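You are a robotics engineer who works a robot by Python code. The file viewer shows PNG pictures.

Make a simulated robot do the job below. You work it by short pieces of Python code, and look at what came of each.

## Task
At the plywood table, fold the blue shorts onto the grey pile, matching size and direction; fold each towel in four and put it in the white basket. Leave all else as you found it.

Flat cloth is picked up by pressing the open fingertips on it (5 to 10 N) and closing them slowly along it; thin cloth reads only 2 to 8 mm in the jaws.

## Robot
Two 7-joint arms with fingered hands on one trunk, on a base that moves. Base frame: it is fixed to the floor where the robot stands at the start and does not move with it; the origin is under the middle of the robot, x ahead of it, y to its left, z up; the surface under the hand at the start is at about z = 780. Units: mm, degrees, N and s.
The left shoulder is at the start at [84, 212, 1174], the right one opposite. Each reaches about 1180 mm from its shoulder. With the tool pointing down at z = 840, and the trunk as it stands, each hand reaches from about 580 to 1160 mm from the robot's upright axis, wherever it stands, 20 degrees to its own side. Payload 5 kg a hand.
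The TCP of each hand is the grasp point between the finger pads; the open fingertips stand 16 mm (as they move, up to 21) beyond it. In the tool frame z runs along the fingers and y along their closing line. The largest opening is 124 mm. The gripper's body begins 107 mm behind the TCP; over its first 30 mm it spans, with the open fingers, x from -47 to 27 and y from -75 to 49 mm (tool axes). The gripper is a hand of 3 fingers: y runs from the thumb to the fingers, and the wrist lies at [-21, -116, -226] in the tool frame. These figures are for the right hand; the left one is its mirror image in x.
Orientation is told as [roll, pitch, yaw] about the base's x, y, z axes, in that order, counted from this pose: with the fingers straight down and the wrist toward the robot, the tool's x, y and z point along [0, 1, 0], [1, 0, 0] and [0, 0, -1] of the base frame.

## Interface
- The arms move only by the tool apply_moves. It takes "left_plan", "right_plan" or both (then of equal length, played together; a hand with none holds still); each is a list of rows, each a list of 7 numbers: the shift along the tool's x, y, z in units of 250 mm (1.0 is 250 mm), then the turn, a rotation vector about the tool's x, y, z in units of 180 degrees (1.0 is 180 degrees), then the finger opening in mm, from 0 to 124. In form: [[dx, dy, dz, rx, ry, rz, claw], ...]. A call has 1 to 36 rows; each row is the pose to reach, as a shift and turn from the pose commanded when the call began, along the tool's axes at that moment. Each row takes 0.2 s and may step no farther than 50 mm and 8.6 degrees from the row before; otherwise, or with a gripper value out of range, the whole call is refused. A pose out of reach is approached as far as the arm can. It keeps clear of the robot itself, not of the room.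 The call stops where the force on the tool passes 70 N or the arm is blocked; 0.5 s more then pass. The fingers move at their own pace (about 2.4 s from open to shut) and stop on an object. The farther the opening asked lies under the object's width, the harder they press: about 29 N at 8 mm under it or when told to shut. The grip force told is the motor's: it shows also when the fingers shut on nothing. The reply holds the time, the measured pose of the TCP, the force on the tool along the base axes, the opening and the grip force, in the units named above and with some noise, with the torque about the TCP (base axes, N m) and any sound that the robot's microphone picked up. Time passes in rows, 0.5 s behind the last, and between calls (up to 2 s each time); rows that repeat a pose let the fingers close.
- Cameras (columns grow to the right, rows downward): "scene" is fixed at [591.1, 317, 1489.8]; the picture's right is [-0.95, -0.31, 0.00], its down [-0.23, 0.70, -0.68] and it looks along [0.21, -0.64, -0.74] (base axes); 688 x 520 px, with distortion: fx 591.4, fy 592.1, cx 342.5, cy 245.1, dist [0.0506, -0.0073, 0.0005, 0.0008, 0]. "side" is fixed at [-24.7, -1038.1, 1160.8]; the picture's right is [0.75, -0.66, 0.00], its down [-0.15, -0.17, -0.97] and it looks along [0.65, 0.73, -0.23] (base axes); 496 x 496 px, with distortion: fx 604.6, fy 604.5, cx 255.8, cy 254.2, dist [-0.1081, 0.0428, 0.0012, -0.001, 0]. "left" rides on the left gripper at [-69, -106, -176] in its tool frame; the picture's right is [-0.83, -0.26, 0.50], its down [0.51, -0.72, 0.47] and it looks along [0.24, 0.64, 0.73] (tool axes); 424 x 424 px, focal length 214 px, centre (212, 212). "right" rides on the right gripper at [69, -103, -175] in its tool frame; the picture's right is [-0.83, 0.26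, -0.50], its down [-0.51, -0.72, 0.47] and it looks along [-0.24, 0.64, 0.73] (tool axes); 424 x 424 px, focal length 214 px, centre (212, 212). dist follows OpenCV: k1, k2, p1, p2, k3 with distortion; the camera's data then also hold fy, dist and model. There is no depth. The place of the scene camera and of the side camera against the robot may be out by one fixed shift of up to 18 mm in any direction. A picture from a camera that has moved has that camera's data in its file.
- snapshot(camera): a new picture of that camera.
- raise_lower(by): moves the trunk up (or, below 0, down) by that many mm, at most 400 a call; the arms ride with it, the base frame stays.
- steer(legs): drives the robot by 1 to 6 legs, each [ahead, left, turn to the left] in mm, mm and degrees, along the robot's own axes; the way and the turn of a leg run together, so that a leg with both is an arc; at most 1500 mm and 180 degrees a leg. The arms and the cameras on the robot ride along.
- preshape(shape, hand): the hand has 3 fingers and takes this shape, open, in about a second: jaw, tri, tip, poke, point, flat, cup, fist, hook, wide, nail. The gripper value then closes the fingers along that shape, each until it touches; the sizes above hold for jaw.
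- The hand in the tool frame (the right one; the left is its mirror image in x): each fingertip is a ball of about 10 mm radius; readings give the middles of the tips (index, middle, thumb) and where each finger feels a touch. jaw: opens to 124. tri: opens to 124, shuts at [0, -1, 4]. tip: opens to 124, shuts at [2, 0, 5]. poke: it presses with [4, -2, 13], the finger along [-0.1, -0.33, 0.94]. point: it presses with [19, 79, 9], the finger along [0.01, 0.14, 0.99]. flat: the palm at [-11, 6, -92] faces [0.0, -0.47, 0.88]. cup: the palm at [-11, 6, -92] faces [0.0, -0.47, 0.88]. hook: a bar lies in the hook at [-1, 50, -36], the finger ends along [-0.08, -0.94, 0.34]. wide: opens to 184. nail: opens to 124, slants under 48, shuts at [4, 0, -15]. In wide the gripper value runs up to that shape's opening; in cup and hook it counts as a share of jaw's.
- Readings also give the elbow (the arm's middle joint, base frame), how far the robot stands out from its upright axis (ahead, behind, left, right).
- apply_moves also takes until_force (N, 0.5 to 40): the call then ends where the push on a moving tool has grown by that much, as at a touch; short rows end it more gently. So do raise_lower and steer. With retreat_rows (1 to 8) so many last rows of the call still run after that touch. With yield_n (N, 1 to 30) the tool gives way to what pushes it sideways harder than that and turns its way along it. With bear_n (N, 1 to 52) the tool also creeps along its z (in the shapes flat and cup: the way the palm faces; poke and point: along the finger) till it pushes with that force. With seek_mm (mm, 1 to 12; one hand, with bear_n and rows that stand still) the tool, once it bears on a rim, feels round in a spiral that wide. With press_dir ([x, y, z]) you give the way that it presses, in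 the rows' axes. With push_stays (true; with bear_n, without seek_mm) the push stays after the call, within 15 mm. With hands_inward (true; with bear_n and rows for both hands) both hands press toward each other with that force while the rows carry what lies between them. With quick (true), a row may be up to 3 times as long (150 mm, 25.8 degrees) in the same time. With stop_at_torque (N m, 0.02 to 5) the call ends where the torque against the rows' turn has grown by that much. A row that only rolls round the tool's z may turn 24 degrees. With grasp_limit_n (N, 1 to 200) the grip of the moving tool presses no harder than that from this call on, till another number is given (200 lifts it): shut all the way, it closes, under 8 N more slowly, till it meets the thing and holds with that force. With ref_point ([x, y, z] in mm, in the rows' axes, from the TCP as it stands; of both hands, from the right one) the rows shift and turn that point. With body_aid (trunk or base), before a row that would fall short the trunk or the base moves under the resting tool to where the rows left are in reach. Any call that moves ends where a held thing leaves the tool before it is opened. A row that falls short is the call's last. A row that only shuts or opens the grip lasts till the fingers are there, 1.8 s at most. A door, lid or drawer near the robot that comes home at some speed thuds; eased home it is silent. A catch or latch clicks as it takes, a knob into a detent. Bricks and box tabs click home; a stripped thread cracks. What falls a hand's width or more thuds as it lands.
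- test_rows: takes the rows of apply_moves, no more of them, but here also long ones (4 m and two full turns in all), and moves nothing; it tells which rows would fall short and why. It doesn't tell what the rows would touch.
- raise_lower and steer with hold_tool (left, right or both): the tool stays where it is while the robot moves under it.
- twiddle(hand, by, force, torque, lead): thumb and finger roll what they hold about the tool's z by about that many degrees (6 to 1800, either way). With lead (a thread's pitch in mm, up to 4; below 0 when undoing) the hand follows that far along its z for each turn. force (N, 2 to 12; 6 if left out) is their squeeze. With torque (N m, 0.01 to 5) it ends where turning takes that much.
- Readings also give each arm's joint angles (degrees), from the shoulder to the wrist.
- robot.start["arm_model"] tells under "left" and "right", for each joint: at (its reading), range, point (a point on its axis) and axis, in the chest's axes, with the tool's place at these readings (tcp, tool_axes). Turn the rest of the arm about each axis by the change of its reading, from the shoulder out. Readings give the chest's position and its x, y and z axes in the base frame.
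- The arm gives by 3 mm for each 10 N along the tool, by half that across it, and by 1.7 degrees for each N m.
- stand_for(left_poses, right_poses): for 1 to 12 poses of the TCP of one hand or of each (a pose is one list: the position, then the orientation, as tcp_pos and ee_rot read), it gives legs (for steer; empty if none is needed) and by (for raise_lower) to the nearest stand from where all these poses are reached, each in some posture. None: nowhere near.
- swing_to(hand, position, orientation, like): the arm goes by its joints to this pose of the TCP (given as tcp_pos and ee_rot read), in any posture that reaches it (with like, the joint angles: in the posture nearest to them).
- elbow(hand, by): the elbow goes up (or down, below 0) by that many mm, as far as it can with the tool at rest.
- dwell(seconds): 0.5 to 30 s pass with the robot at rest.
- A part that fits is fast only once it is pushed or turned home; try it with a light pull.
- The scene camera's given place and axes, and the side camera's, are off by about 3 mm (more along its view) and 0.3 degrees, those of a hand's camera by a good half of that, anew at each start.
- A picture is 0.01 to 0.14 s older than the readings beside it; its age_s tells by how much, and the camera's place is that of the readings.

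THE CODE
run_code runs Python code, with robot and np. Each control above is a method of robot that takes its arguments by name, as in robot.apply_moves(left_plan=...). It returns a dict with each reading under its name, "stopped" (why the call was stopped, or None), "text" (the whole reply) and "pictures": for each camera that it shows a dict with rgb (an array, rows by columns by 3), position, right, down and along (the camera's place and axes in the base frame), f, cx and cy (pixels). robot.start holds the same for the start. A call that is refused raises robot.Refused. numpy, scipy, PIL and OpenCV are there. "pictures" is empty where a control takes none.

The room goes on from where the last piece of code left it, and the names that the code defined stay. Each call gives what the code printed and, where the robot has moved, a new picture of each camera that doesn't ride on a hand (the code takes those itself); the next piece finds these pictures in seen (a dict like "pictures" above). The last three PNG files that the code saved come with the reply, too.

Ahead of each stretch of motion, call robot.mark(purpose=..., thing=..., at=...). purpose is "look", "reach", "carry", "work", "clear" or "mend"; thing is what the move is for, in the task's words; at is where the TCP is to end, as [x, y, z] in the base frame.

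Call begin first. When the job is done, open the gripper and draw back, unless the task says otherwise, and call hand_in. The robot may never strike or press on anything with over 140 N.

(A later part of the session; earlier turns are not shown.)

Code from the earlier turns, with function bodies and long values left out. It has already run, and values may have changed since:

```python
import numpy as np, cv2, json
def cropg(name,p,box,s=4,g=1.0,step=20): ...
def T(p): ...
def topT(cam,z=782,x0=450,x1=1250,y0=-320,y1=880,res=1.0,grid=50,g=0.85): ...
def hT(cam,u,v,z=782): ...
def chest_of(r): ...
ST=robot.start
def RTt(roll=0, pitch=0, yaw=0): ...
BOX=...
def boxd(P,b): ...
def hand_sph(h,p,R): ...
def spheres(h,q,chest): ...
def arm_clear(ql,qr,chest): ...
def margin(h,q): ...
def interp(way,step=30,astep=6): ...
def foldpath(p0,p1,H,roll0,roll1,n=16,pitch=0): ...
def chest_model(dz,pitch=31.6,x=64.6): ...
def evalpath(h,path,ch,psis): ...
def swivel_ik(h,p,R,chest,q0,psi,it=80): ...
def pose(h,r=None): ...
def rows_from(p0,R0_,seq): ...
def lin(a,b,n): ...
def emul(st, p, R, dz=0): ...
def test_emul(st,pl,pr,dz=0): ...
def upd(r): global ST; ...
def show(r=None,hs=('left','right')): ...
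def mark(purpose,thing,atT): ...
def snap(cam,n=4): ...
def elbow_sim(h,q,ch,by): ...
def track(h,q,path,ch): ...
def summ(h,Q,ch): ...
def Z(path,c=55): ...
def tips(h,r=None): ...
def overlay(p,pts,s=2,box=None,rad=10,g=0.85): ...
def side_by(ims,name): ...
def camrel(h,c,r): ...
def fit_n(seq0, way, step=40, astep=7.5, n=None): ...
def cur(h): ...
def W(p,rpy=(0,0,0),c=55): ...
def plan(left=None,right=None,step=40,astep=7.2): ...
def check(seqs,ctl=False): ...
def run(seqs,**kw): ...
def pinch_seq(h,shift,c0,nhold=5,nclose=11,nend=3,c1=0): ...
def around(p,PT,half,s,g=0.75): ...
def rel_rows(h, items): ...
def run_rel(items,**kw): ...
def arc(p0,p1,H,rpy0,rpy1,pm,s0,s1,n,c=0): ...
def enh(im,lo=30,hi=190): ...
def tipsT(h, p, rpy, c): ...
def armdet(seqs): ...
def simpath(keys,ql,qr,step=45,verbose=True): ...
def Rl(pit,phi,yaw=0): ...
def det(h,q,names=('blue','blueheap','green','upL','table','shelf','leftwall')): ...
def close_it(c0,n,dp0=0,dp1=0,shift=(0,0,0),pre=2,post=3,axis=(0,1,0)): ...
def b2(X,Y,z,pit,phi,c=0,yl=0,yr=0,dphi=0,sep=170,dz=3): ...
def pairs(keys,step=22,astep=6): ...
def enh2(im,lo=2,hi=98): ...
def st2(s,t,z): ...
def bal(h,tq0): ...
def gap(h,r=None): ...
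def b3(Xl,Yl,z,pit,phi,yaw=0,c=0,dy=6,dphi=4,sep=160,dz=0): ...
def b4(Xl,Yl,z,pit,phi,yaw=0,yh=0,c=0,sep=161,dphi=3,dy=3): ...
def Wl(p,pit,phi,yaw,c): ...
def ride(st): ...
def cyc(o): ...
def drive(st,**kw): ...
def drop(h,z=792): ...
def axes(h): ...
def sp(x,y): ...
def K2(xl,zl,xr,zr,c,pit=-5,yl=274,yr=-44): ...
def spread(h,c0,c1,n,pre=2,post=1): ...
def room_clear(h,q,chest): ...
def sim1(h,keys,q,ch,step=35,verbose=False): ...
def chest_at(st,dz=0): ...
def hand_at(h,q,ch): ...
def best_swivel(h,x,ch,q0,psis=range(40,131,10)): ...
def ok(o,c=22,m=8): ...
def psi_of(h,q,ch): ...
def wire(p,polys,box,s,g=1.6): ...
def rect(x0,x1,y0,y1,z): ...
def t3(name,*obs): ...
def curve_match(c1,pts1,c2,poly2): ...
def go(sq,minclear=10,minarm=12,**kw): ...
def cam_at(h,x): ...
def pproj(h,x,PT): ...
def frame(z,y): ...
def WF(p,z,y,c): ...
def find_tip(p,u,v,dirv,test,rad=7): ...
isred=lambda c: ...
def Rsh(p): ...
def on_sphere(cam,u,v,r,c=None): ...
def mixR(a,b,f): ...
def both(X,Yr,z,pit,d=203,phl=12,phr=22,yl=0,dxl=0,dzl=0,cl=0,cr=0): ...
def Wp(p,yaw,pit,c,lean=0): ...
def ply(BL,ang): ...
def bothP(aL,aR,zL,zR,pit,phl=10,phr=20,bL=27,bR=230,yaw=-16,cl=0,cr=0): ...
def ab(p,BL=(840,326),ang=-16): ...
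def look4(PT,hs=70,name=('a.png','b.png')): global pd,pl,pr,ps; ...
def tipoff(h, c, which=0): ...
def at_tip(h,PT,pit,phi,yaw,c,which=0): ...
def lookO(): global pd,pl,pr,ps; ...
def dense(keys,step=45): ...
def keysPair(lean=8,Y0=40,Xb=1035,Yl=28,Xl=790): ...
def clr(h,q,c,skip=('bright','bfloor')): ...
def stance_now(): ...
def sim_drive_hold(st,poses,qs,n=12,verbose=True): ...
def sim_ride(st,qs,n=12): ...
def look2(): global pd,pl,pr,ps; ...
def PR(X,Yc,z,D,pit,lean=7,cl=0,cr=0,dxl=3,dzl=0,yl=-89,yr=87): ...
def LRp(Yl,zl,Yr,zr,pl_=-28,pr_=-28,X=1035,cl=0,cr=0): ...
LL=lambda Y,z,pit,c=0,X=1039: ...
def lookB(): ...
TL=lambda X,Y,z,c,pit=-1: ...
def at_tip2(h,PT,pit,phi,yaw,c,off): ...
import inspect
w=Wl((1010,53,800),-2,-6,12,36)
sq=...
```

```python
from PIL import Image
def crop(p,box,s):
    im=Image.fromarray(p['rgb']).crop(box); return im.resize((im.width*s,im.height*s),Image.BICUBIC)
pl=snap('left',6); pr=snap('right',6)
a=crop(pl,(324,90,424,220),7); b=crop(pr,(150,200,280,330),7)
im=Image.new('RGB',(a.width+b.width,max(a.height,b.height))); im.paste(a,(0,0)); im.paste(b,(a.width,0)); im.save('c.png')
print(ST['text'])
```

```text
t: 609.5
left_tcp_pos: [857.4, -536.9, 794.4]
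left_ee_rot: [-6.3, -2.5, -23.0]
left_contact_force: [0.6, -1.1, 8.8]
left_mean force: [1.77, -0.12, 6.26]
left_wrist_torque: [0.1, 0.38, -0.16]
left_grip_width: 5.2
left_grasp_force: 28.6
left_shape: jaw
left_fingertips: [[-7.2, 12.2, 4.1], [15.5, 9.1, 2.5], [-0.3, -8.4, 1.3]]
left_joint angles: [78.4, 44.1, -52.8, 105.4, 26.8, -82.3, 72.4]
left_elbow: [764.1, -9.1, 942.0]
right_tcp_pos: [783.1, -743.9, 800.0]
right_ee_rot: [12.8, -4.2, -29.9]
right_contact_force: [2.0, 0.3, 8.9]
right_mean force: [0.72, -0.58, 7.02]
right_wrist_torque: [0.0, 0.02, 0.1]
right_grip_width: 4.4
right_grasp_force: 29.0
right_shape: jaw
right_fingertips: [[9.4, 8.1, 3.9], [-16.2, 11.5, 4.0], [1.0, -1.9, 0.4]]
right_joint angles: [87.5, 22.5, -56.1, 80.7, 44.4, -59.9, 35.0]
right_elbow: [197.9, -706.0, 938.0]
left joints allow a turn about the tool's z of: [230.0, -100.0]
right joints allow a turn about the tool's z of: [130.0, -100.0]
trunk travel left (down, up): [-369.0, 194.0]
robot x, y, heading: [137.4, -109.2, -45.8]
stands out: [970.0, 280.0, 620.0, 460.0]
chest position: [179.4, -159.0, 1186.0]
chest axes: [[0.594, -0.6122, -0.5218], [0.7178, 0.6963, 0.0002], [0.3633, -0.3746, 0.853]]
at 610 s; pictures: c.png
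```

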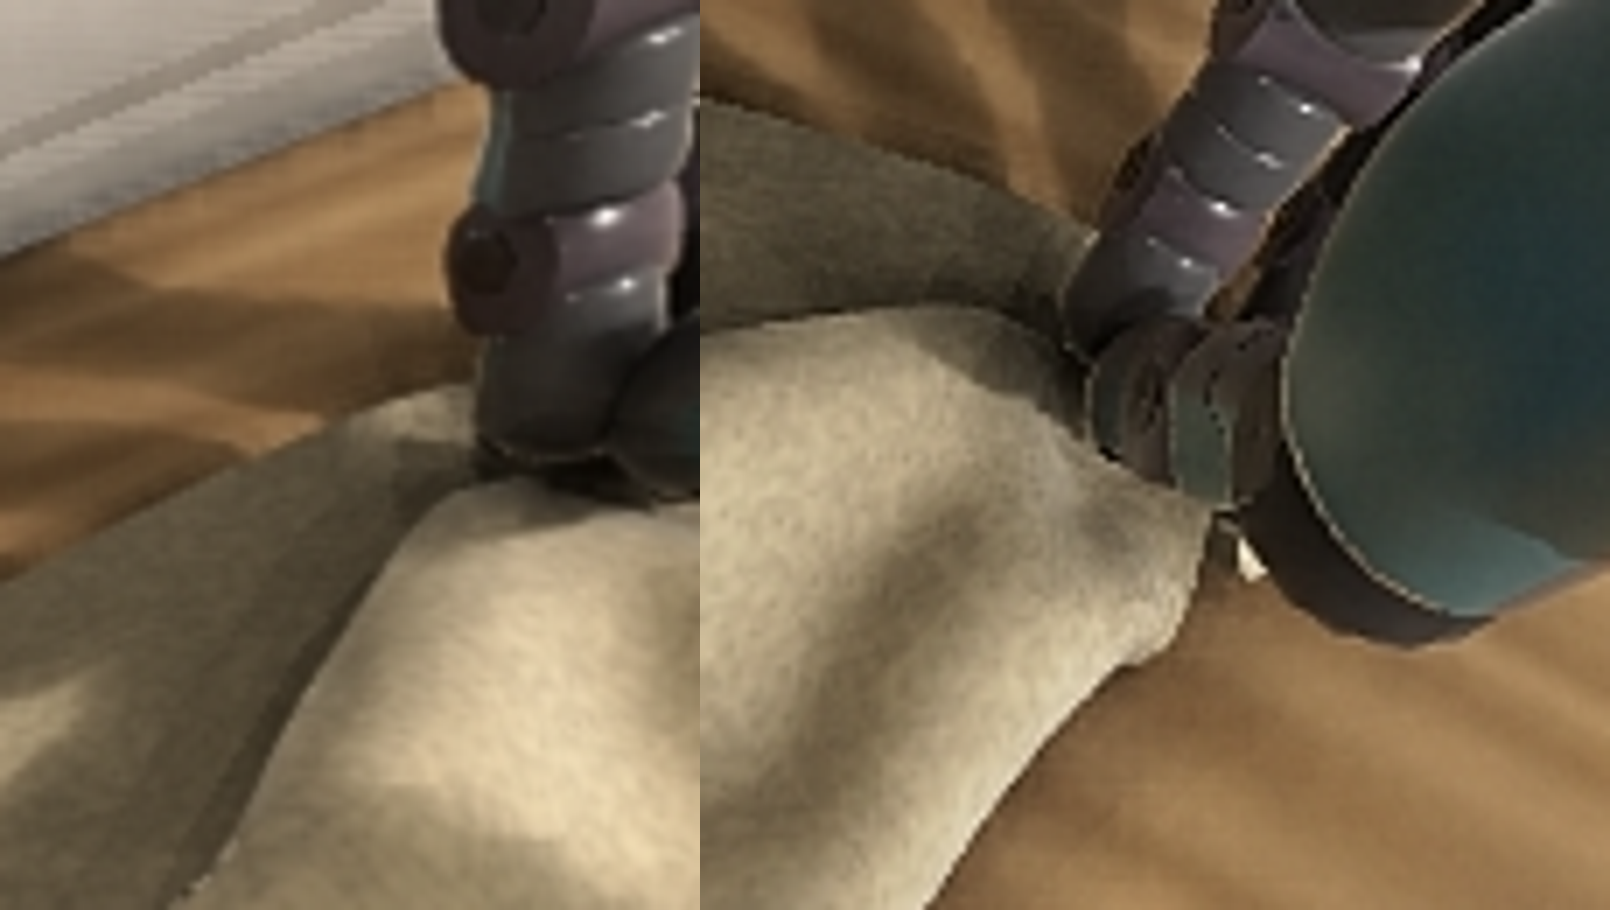

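```python
print([T(t).round(1) for t in tips('right')])
mark('mend','beige towel, draw the pleat off the corner',(1044,-163,799))
n=10
rows=[((-24*(i+1)/n,-3*(i+1)/n,0),np.zeros(3),76*(i+1)/n) for i in range(n)]
rows+= [rows[-1]]
run_rel({'right':rows},bear_n=6)
print([T(t).round(1) for t in tips('right')], gap('left'))
look2()
```

```text
[array([1075.4, -149.5,  798.9]), array([1081.5, -174. ,  793.4]), array([1066.2, -159.3,  799.7])]
t 612.2 stopped None base [137.4, -109.2, -45.8] chest [179.6, -159.1, 1186.0]
  right T [1043.8 -164.3  804.1] rpy [12.8 -3.5  5. ] F [ 3.  -0.2  7.5] w 82.1 g 0.0 el [ 554. -479.  934.] q [ 86.  25. -56.  85.  44. -62.  37.] ('br3', 30)
  extra {"right joints allow a turn about the tool's z of": [150.0, -120.0]}
   tq [ 6.8 42.6  8. ] tips [[9.2, 46.8, 4.9], [-16.1, 47.3, 4.6], [-0.2, -56.6, 3.2]]
[array([1089.6, -150.2,  804.2]), array([1092.6, -174.8,  798.9]), array([ 987.7, -168.7,  797.5])] [17.5 14.1]
at 612 s; pictures: scene, side, b.png
```

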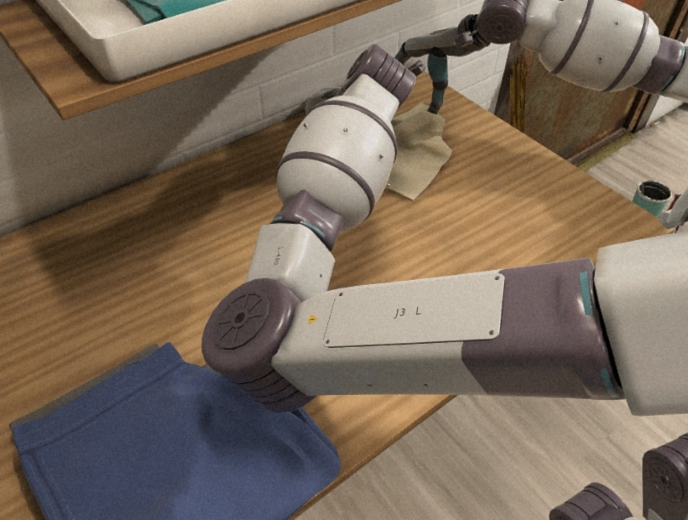

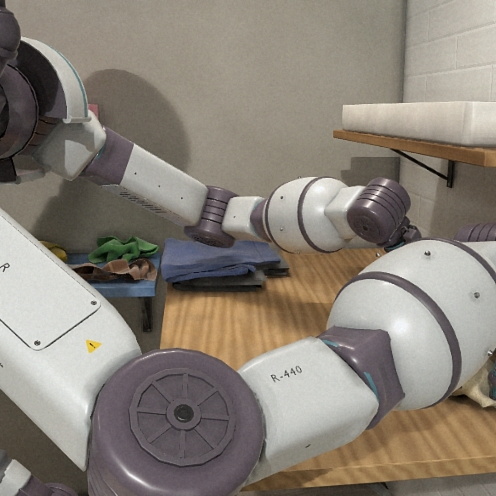

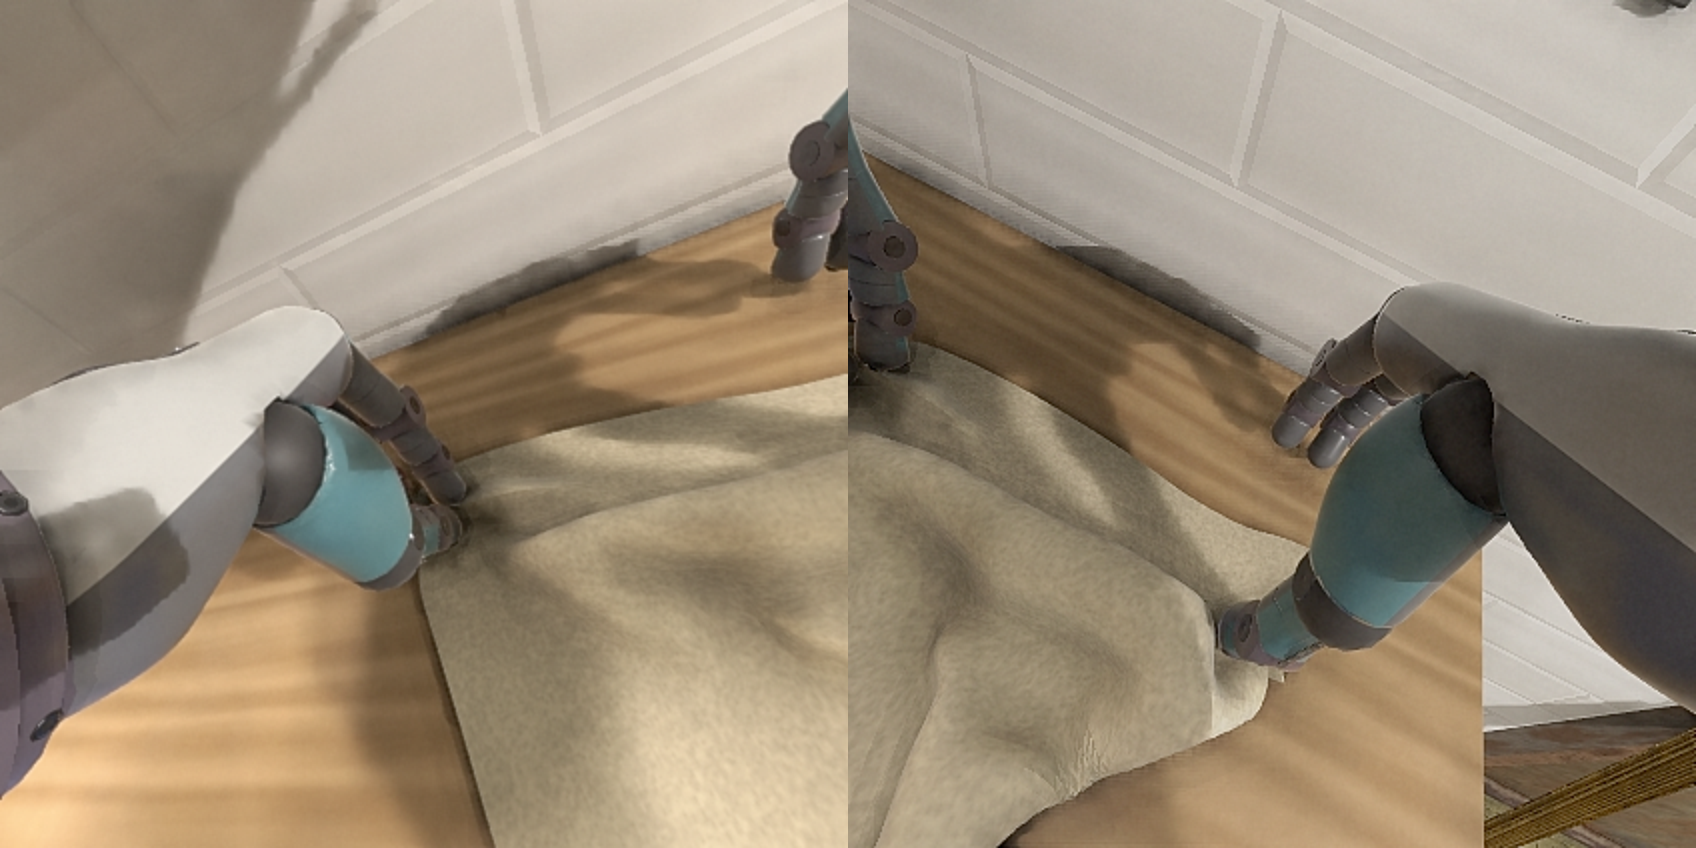

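```python
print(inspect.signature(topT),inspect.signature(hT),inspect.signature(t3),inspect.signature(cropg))
pl=snap('left',6); pr=snap('right',6)
b=crop(pr,(120,220,280,380),6); b.save('c.png')
r=topT(pr,786,860,1160,-260,100,3,50)
print(type(r))
(r if isinstance(r,Image.Image) else Image.fromarray(r)).save('d.png')
print(ST['left_fingertips'],ST['left_contact_force'],T(ST['left_tcp_pos']))
```

```text
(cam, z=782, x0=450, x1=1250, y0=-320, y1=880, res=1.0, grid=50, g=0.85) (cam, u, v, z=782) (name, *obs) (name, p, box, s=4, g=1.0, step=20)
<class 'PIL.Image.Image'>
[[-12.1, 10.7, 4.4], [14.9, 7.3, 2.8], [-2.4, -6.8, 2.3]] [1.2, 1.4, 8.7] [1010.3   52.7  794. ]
at 612 s; pictures: c.png, d.png
```

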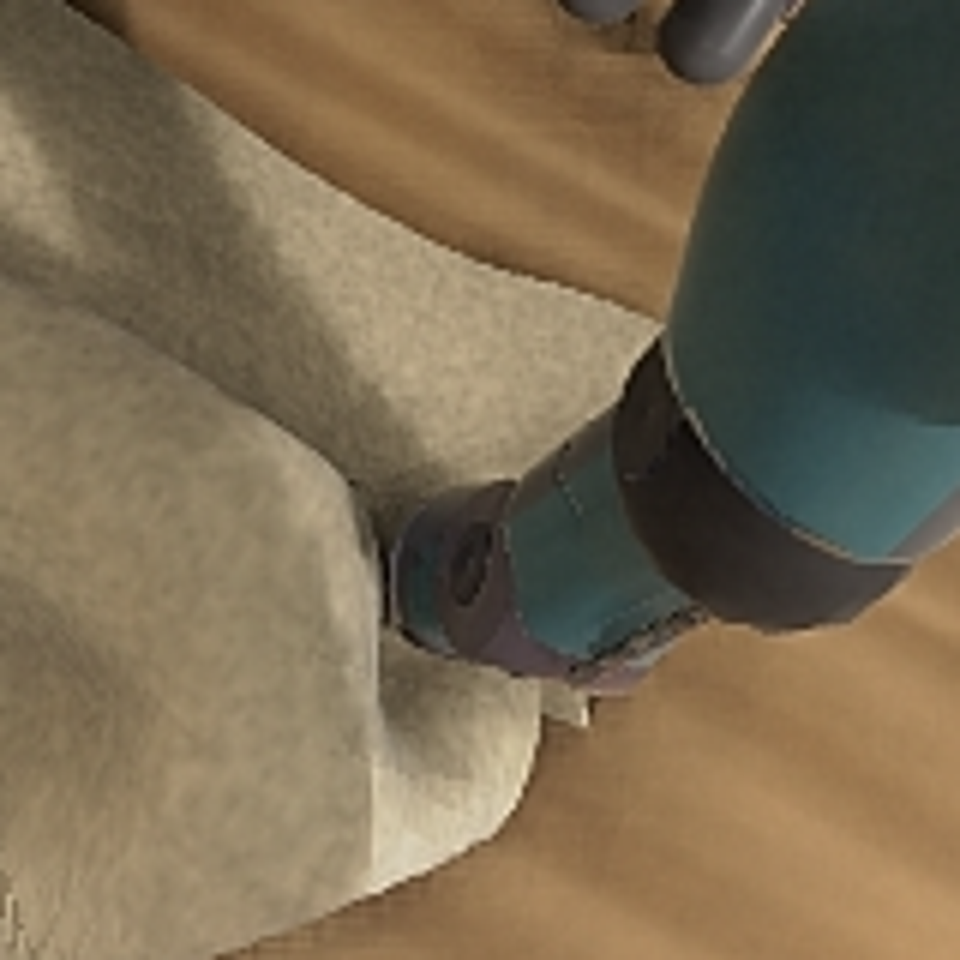

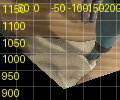

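```python
r=topT(pr,786,860,1160,-260,100,1/3,50); r.save('d.png')
r=topT(pl,786,820,1160,-260,120,1/2.5,50); r.save('c.png')
```

```text
at 612 s; pictures: d.png, c.png
```

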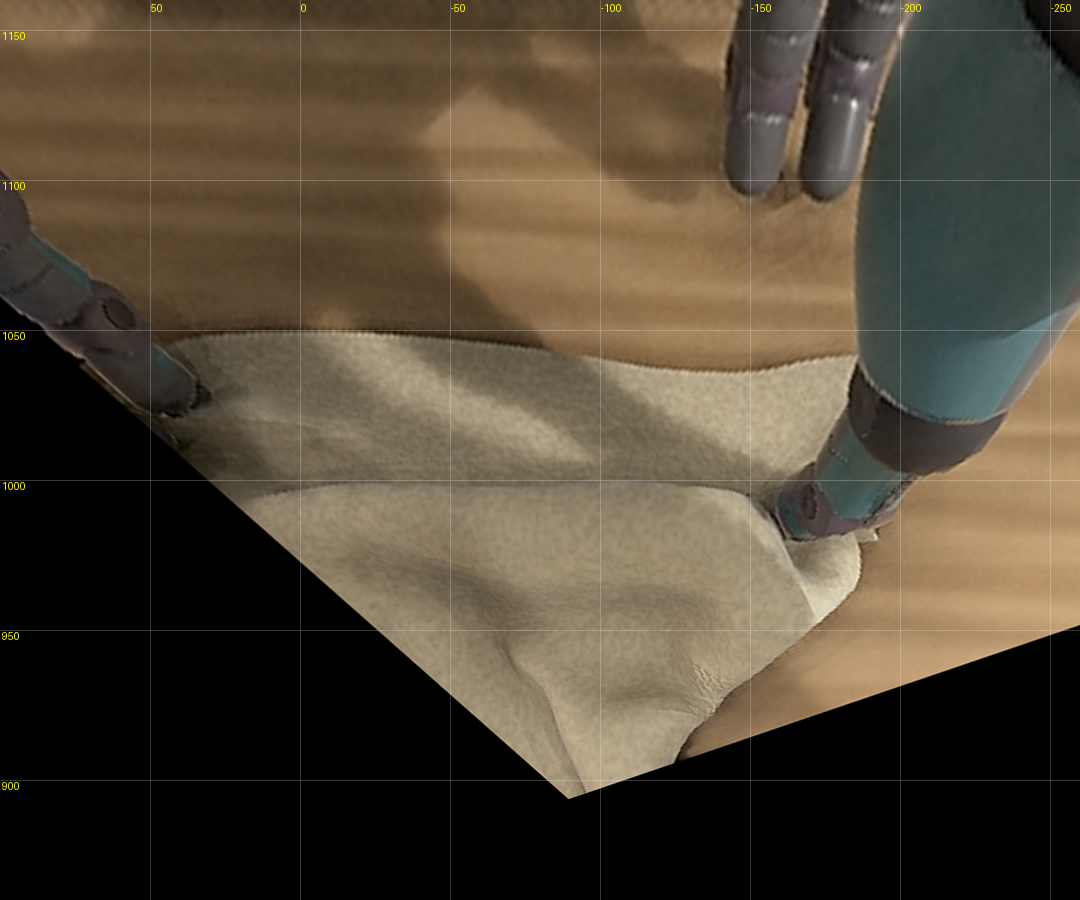

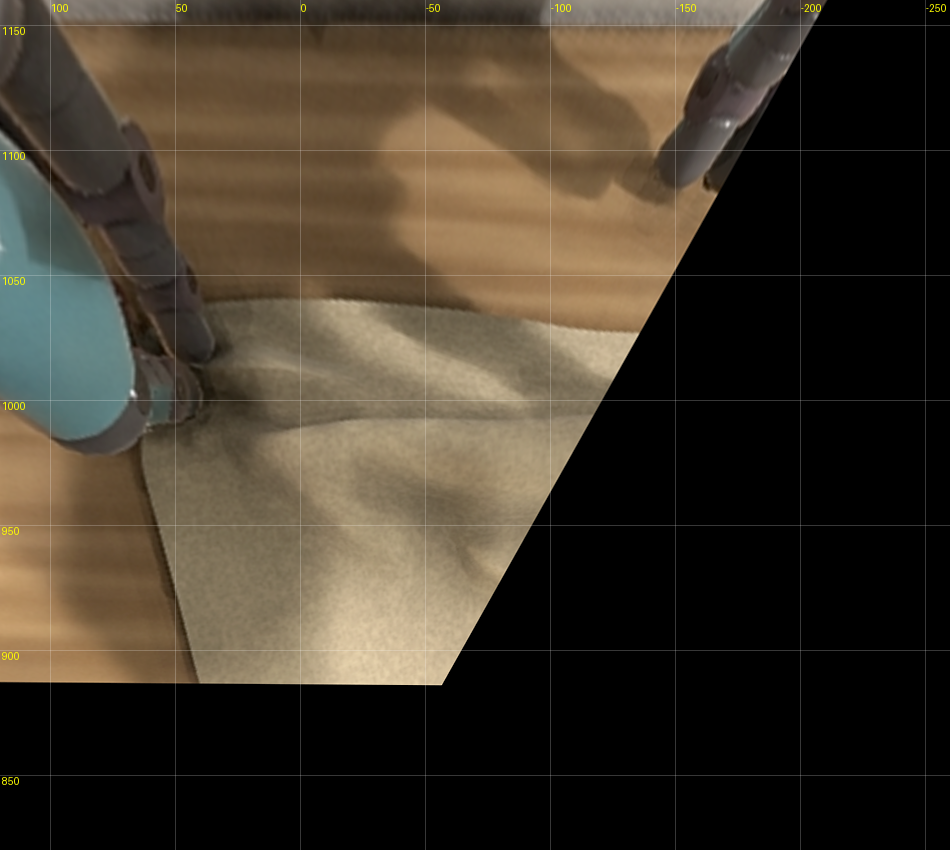

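```python
from scipy.spatial.transform import Rotation as Rot
def relrot(h,Rt):
    return T(Rot.from_matrix(Rt@pose(h)[1].T).as_rotvec())
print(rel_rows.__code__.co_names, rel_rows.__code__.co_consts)
Rt=Wl((1017,-167,800),3,5,3,22)[1]
rv=relrot('right',Rt); print(rv,np.degrees(rv))
print(check(plan(right=[Wl((1017,-167,800),3,5,3,22)])))
print(close_it(22,4,0,5)[-1])
```

```text
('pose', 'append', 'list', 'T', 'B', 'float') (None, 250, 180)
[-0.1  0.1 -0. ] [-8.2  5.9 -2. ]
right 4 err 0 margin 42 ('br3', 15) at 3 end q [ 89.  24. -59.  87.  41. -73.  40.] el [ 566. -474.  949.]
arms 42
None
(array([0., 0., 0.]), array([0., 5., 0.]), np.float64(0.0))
at 612 s; pictures: none, as the robot has not moved
```

```python
Rt=Wl((1017,-167,800),3,6,3,22)[1]
rv=np.degrees(relrot('right',Rt))
mark('reach','beige towel, right back corner',(1017,-166,799))
n=8; rows=[]
for i in range(n):
    s=(i+1)/n; s2=s**2
    rows.append((np.array([-27*s,-3*s,-4*s2]),rv*s2,76+(22-76)*s))
rows+=[rows[-1]]*3
run_rel({'right':rows},bear_n=7)
print([T(t).round(1) for t in tips('right')], gap('left'))
look2()
```

```text
t 615.1 stopped None base [137.5, -109.2, -45.8] chest [179.7, -159.2, 1186.0]
  right T [1016.8 -167.9  799.7] rpy [6.3 2.7 2.8] F [0.6 0.3 5.5] w 16.6 g 3.8 el [ 563. -476.  943.] q [ 88.  24. -58.  88.  42. -72.  40.] ('br3', 18)
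  extra {'left_mean force': [1.15, 1.21, 8.72], 'right_mean force': [-0.36, 0.31, 5.18], "right joints allow a turn about the tool's z of": [150.0, -130.0]}
   tq [13.1 -3.   6. ] tips [[8.3, 11.6, 4.4], [-17.1, 19.9, 4.2], [2.1, -12.3, 0.6]]
[array([1027.8, -158.7,  795.7]), array([1037.2, -183.5,  792.7]), array([1004.4, -166.4,  799.9])] [17.5 14.1]
at 615 s; pictures: scene, side, b.png
```

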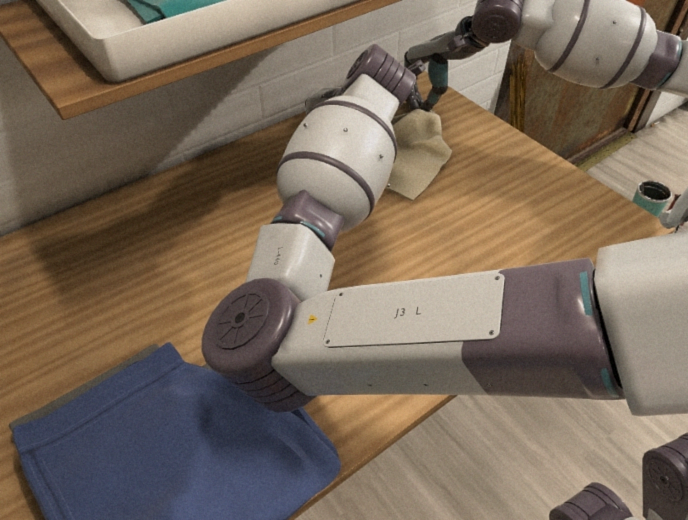

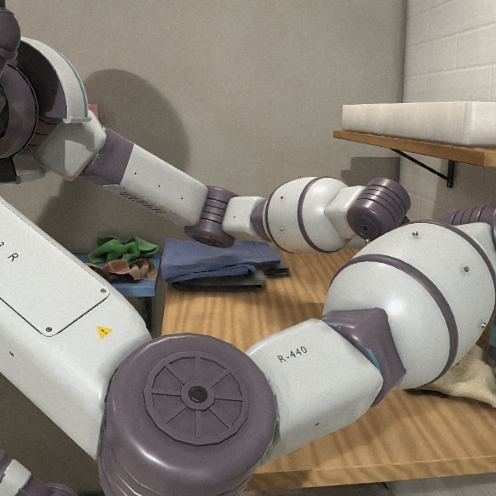

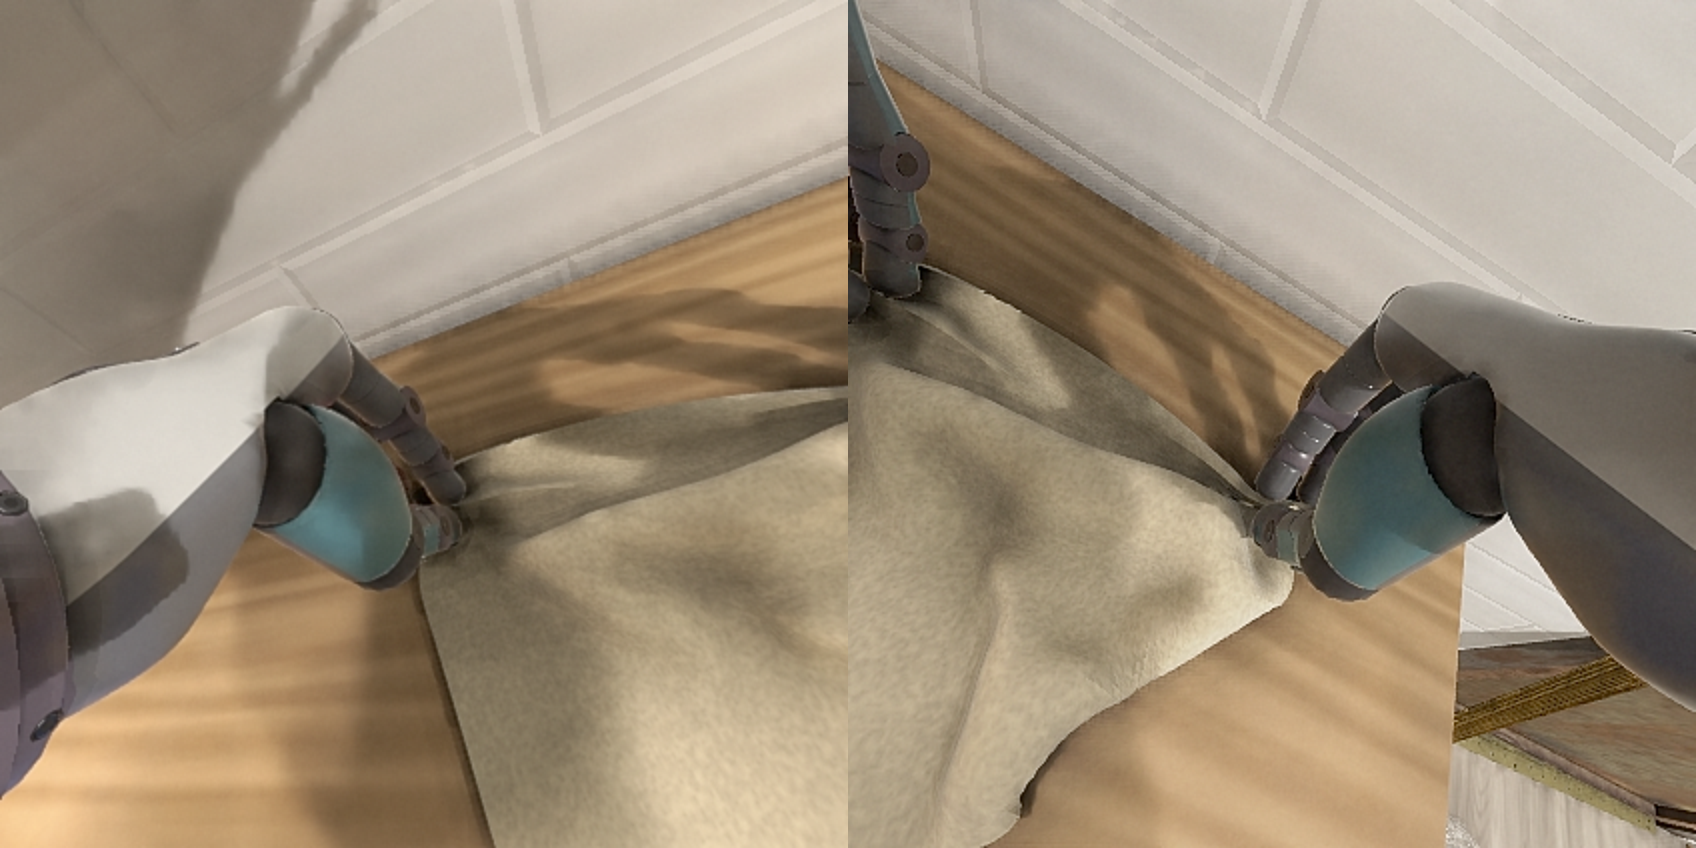

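```python
pr=snap('right',8); ps=snap('scene',6)
b=crop(pr,(160,210,260,310),8); a=crop(ps,(380,50,480,150),8)
im=Image.new('RGB',(a.width+b.width,max(a.height,b.height))); im.paste(a,(0,0)); im.paste(b,(a.width,0)); im.save('c.png')
print(ST['text'])
```

```text
t: 615.1
left_tcp_pos: [857.8, -536.4, 794.0]
left_ee_rot: [-6.3, -2.4, -23.0]
left_contact_force: [0.9, 1.2, 8.9]
left_mean force: [1.15, 1.21, 8.72]
left_wrist_torque: [0.13, 0.41, -0.14]
left_grip_width: 3.3
left_grasp_force: 28.7
left_shape: jaw
left_fingertips: [[-12.1, 10.7, 4.4], [14.9, 7.3, 2.8], [-2.4, -6.8, 2.3]]
left_joint angles: [78.4, 44.1, -52.8, 105.4, 26.9, -82.4, 72.4]
left_elbow: [764.0, -8.1, 943.0]
right_tcp_pos: [736.6, -720.8, 799.7]
right_ee_rot: [6.3, 2.7, -32.2]
right_contact_force: [0.7, -0.1, 5.5]
right_mean force: [-0.36, 0.31, 5.18]
right_wrist_torque: [0.09, -0.1, 0.06]
right_grip_width: 16.6
right_grasp_force: 3.8
right_shape: jaw
right_fingertips: [[8.3, 11.6, 4.4], [-17.1, 19.9, 4.2], [2.1, -12.3, 0.6]]
right_joint angles: [88.1, 24.1, -58.1, 87.6, 41.7, -72.5, 40.2]
right_elbow: [188.0, -713.1, 943.0]
right joints allow a turn about the tool's z of: [150.0, -130.0]
trunk travel left (down, up): [-369.0, 194.0]
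robot x, y, heading: [137.5, -109.2, -45.8]
stands out: [930.0, 280.0, 620.0, 470.0]
chest position: [179.7, -159.2, 1186.0]
chest axes: [[0.5939, -0.6121, -0.5221], [0.7177, 0.6963, 0.0001], [0.3635, -0.3748, 0.8529]]
at 615 s; pictures: c.png
```

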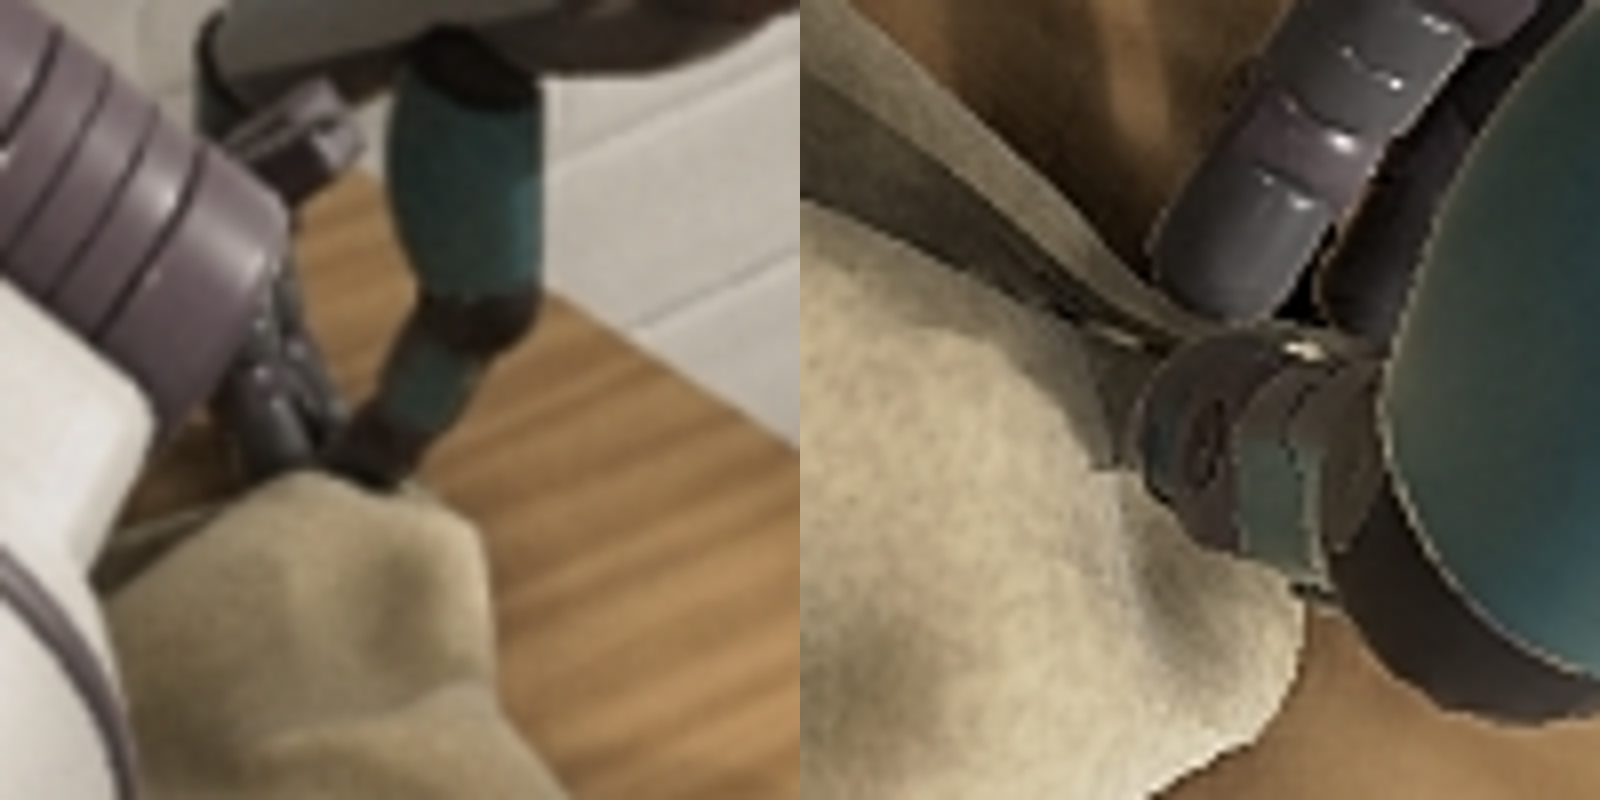

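```python
mark('work','beige towel, pinch right back corner',(1014,-167,798))
run_rel({'right':close_it(22,5,shift=(-3,0,0),pre=0,post=3)},bear_n=8)
print([T(t).round(1) for t in tips('right')], gap('left'),gap('right'))
pr=snap('right',8); pl=snap('left',8)
b=crop(pr,(160,210,260,310),8); a=crop(pl,(170,210,270,310),8)
im=Image.new('RGB',(a.width+b.width,max(a.height,b.height))); im.paste(a,(0,0)); im.paste(b,(a.width,0)); im.save('c.png')
```

```text
t 617.4 stopped None base [137.4, -109.2, -45.8] chest [179.6, -158.8, 1186.0]
  right T [1013.6 -167.2  800.5] rpy [6.1 2.7 2.9] F [1.1 2.4 8.6] w 4.8 g 29.1 el [ 562. -477.  943.] q [ 88.  24. -58.  88.  42. -73.  40.] ('shelf', 18)
  extra {'left_mean force': [1.1, 0.51, 8.61], 'right_mean force': [2.11, 0.43, 8.6], "right joints allow a turn about the tool's z of": [150.0, -130.0]}
   tq [6.5 8.2 4. ] tips [[7.6, 9.8, 4.0], [-14.5, 8.8, 1.6], [1.3, -8.4, 1.8]]
[array([1022.9, -158.8,  796.9]), array([1023., -181.,  797.]), array([1005.1, -166.2,  799.2])] [17.5 14.1] [18.2 17.2]
at 617 s; pictures: scene, side, c.png
```

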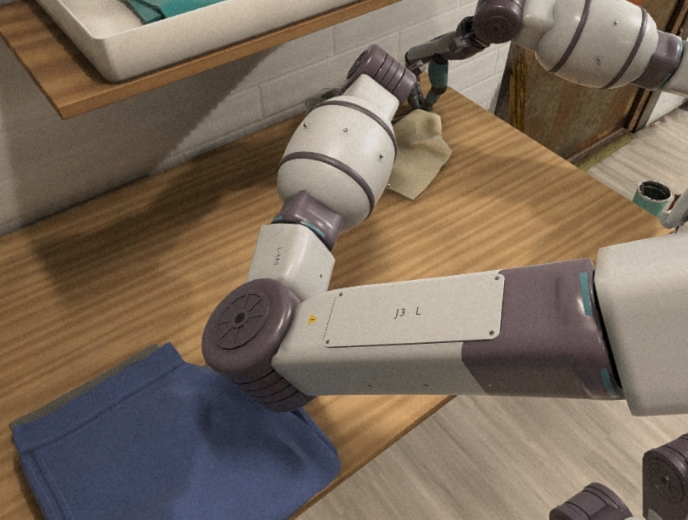

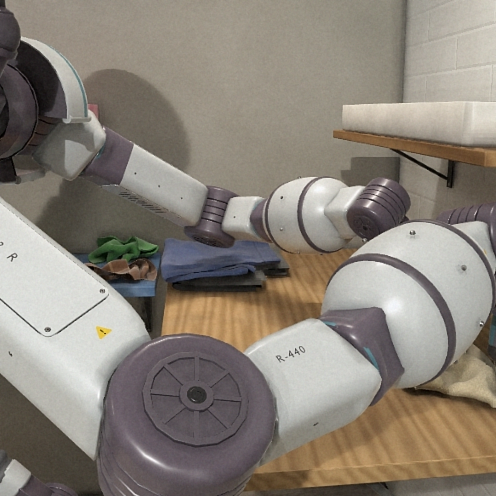

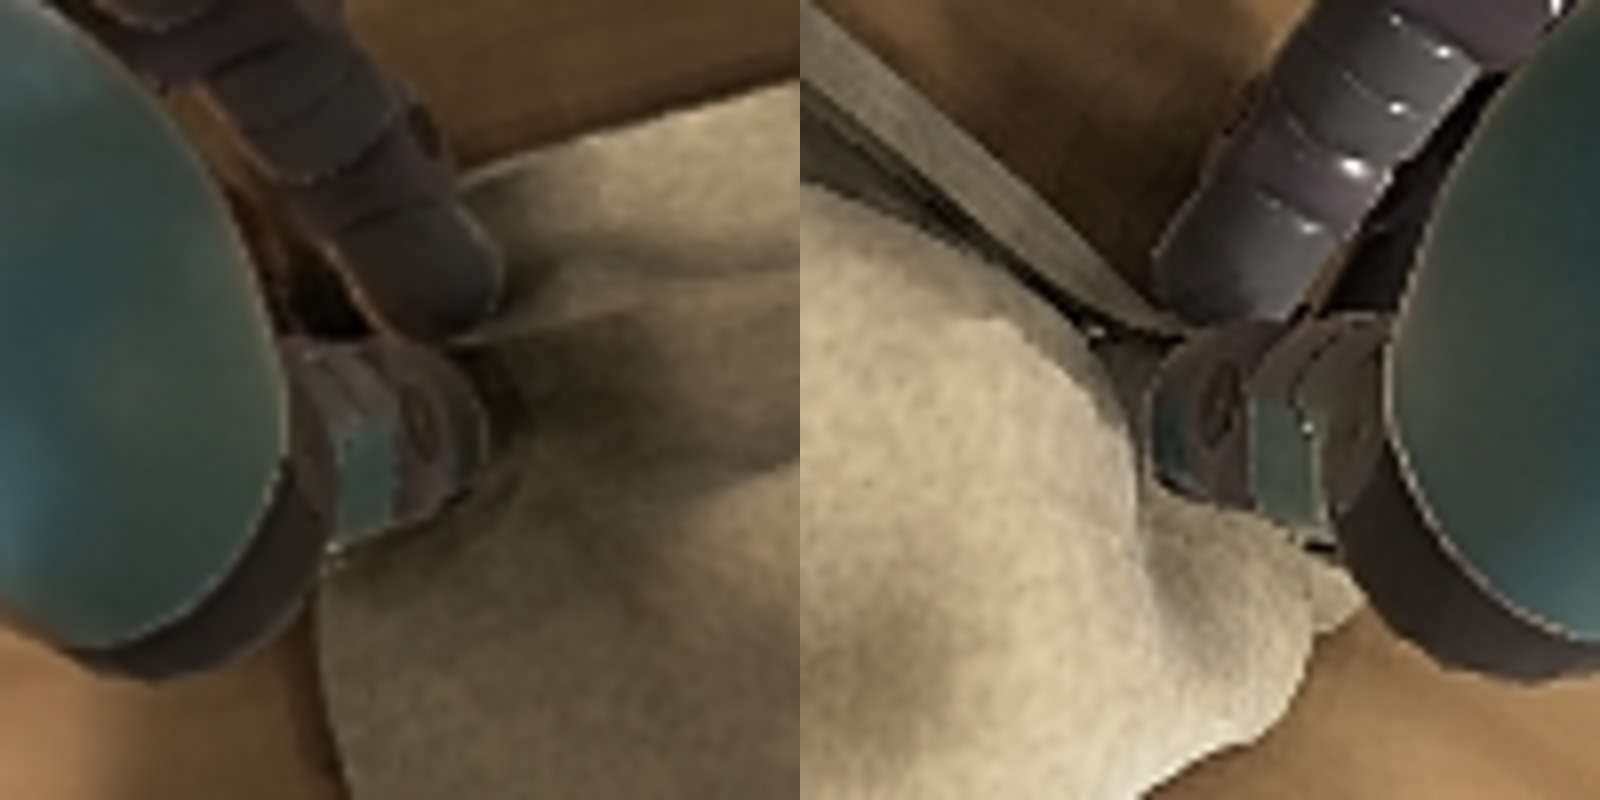

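```python
ch=chest_of(ST)
ql=np.array(ST['left_joint angles']); qr=np.array(ST['right_joint angles'])
def LR(X,z,pit,Yl=48,Yr=-166,phil=-6,phir=6,yl=8,yr=0,c=0):
    return (Wl((X-8,Yl,z),pit,phil,yl,c),Wl((X,Yr,z),pit,phir,yr,c))
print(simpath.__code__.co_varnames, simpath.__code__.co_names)
keys=[LR(1005,820,-8),LR(950,880,-16),LR(880,970,-22),LR(855,1060,-25),LR(850,1035,-25),LR(735,925,-18),LR(790,860,-12),LR(850,806,-8)]
keys0=[((pose('left')[0],pose('left')[1],0),(pose('right')[0],pose('right')[1],0))]
try:
    r=simpath(keys0+keys,ql,qr); print(r)
except Exception as e:
    print('ERR',e)
```

```text
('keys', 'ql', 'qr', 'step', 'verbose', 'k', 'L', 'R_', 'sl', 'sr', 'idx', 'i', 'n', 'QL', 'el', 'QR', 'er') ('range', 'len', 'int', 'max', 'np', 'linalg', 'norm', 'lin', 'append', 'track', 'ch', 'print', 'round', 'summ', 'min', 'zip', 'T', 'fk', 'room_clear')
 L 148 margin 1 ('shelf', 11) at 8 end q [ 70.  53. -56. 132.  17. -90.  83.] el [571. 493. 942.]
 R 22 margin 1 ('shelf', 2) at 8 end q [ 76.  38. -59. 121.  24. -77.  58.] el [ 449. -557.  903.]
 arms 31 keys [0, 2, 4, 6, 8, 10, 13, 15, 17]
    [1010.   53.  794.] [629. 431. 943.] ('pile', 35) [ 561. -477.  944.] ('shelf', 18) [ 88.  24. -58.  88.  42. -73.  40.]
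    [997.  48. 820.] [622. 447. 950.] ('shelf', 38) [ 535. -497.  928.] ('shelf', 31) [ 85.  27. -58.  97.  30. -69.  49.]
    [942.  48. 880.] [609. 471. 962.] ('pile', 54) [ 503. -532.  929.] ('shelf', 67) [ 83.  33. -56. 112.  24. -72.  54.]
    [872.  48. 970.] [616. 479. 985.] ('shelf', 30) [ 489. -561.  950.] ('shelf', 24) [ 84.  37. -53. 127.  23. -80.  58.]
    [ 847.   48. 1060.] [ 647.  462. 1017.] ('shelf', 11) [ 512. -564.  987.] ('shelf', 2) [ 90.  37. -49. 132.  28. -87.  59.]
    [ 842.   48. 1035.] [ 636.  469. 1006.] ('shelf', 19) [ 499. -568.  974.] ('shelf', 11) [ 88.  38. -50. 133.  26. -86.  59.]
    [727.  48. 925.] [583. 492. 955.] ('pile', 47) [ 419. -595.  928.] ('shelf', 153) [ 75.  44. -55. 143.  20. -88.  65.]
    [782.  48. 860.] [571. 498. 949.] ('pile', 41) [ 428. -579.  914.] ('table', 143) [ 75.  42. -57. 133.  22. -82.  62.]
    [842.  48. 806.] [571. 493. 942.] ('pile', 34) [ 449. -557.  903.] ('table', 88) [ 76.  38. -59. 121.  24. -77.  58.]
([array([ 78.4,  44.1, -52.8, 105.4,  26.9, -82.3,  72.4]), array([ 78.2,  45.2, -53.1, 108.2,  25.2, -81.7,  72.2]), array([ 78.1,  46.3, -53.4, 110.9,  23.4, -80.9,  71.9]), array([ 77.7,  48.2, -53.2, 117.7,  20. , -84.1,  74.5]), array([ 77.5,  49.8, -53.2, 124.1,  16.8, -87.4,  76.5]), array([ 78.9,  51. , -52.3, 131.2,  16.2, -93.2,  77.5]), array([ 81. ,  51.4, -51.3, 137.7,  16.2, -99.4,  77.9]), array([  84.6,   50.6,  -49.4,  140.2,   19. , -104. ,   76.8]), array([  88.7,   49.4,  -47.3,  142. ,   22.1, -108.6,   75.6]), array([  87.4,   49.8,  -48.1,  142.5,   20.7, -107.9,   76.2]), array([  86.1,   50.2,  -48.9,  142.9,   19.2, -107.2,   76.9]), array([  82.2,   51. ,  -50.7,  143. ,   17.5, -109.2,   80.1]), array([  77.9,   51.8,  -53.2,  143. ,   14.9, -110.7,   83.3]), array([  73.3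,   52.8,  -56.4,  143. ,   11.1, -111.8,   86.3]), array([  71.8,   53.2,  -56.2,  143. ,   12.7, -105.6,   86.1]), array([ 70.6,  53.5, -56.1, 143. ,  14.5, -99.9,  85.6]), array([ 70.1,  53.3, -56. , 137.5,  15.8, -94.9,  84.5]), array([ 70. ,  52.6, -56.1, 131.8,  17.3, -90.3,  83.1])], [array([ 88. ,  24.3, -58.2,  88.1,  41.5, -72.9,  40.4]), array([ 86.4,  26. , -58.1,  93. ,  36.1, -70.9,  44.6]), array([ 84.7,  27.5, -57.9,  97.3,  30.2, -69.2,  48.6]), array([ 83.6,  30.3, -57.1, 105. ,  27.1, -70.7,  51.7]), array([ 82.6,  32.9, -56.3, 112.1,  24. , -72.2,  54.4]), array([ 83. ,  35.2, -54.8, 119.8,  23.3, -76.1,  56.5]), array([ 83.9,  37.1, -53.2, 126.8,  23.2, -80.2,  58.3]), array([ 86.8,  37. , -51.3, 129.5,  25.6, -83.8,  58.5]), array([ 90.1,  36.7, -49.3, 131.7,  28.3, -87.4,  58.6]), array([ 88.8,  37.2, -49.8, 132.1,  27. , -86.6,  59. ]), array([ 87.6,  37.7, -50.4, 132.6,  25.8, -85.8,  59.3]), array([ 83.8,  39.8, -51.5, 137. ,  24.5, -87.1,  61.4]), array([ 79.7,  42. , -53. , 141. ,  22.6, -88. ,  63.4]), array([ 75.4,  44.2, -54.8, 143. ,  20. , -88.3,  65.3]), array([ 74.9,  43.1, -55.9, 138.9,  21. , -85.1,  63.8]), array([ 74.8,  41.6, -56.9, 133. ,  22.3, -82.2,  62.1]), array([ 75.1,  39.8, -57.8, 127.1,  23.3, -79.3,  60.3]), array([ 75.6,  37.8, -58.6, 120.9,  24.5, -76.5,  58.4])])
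at 617 s; pictures: none, as the robot has not moved
```

```python
ch=chest_of(ST)
keys=[LR(1008,818,-7),LR(985,850,-14)]
QL,QR=simpath(keys0+keys,ql,qr)
SF=(5,-15,-10.8)
print(sim_ride(SF,{'left':QL[-1],'right':QR[-1]}))
ch=chest_at(SF)
keys2=[LR(815,850,-14),LR(825,960,-20),LR(835,1065,-25),LR(835,1035,-25),LR(715,925,-18),LR(770,860,-12),LR(830,806,-8)]
r=simpath(keys2,QL[-1],QR[-1])
ch=chest_of(ST)
```

```text
L 0 margin 27 ('shelf', 34) at 2 end q [ 77.  48. -54. 117.  18. -83.  75.] el [614. 459. 954.]
 R 0 margin 39 ('shelf', 18) at 0 end q [ 83.  30. -57. 105.  25. -69.  52.] el [ 517. -515.  925.]
 arms 35 keys [0, 2, 4]
    [1010.   53.  794.] [629. 431. 943.] ('pile', 35) [ 561. -477.  944.] ('shelf', 18) [ 88.  24. -58.  88.  42. -73.  40.]
    [1000.   48.  818.] [624. 444. 950.] ('shelf', 34) [ 538. -494.  930.] ('shelf', 28) [ 85.  27. -58.  96.  31. -69.  48.]
    [977.  48. 850.] [614. 459. 954.] ('pile', 46) [ 517. -515.  925.] ('shelf', 45) [ 83.  30. -57. 105.  25. -69.  52.]
  ride {'left': ('pile', 46, np.float64(0.0)), 'right': ('shelf', 45, np.float64(0.0))} [array([807.,  44., 850.]), array([ 815., -170.,  850.])]
((array([  37.7,  -64.8, 1186. ]), array([[ 0.6,  0.7,  0.4],
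       [-0.6,  0.7, -0.4],
       [-0.5,  0. ,  0.9]])), {'left': (array([ 685.9, -427. ,  850. ]), array([[ 0.5,  0.9,  0.2],
       [ 0.9, -0.4, -0.2],
       [-0.1,  0.2, -1. ]]), 40), 'right': (array([ 569.7, -606.9,  850. ]), array([[ 0.5,  0.8,  0.3],
       [ 0.8, -0.6, -0.1],
       [ 0.1,  0.2, -1. ]]), 40)})
 L 0 margin 9 ('shelf', 31) at 4 end q [ 77.  47. -54. 111.  23. -80.  73.] el [445. 448. 947.]
 R 0 margin 20 ('shelf', 22) at 4 end q [ 84.  27. -58.  97.  29. -69.  49.] el [ 360. -500.  922.]
 arms 31 keys [0, 2, 4, 6, 9, 11, 13]
    [807.  48. 850.] [441. 459. 955.] ('blueheap', 59) [ 348. -516.  924.] ('table', 133) [ 83.  30. -57. 105.  25. -69.  52.]
    [817.  48. 960.] [466. 455. 990.] ('shelf', 76) [ 372. -521.  962.] ('shelf', 67) [ 89.  30. -54. 108.  26. -73.  52.]
    [ 827.   48. 1065.] [ 493.  443. 1028.] ('shelf', 31) [ 398. -519. 1005.] ('shelf', 22) [ 95.  29. -51. 109.  28. -76.  51.]
    [ 827.   48. 1035.] [ 484.  448. 1015.] ('shelf', 33) [ 389. -520.  989.] ('shelf', 25) [ 93.  29. -52. 109.  26. -74.  51.]
    [707.  48. 925.] [432. 482. 974.] ('upL', 62) [ 315. -558.  935.] ('shelf', 177) [ 82.  36. -55. 124.  24. -79.  58.]
    [762.  48. 860.] [433. 471. 960.] ('blueheap', 60) [ 334. -533.  925.] ('table', 143) [ 82.  32. -57. 111.  26. -74.  54.]
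    [822.  48. 806.] [445. 448. 947.] ('blueheap', 56) [ 360. -500.  922.] ('table', 88) [ 84.  27. -58.  97.  29. -69.  49.]
at 617 s; pictures: none, as the robot has not moved
```

```python
mark('work','beige towel, lift by its back hem',(985,-59,850))
sq=pairs([LR(1010,812,-4,Yl=49),LR(1000,830,-9),LR(985,850,-14)],step=16,astep=5)
go(sq)
print(gap('left'),gap('right'))
look2()
```

```text
left 6 err 0 margin 27 ('shelf', 27) at 1 end q [ 77.  48. -54. 117.  18. -83.  75.] el [614. 459. 954.]
right 6 err 0 margin 39 ('shelf', 19) at 0 end q [ 83.  30. -57. 105.  25. -69.  52.] el [ 517. -515.  925.]
arms 35
t 619.2 stopped None base [137.5, -109.2, -45.8] chest [181.3, -160.4, 1186.7]
  left T [978.   47.4 846.4] rpy [ -6.  -13.8   8. ] F [1.1 0.7 1.4] w 3.0 g 29.4 el [613. 458. 950.] q [ 77.  48. -53. 117.  17. -83.  74.] ('pile', 42)
  right T [ 985.5 -167.1  844.8] rpy [  6.  -13.9  -0.1] F [ 0.2 -0.3  0.1] w 1.9 g 28.7 el [ 516. -515.  923.] q [ 83.  30. -57. 105.  25. -69.  52.] ('shelf', 47)
  extra {"left joints allow a turn about the tool's z of": [250.0, -90.0], "right joints allow a turn about the tool's z of": [70.0, -210.0]}
[17.9 14.1] [ 8.7 12.2]
at 620 s; pictures: scene, side, b.png
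```

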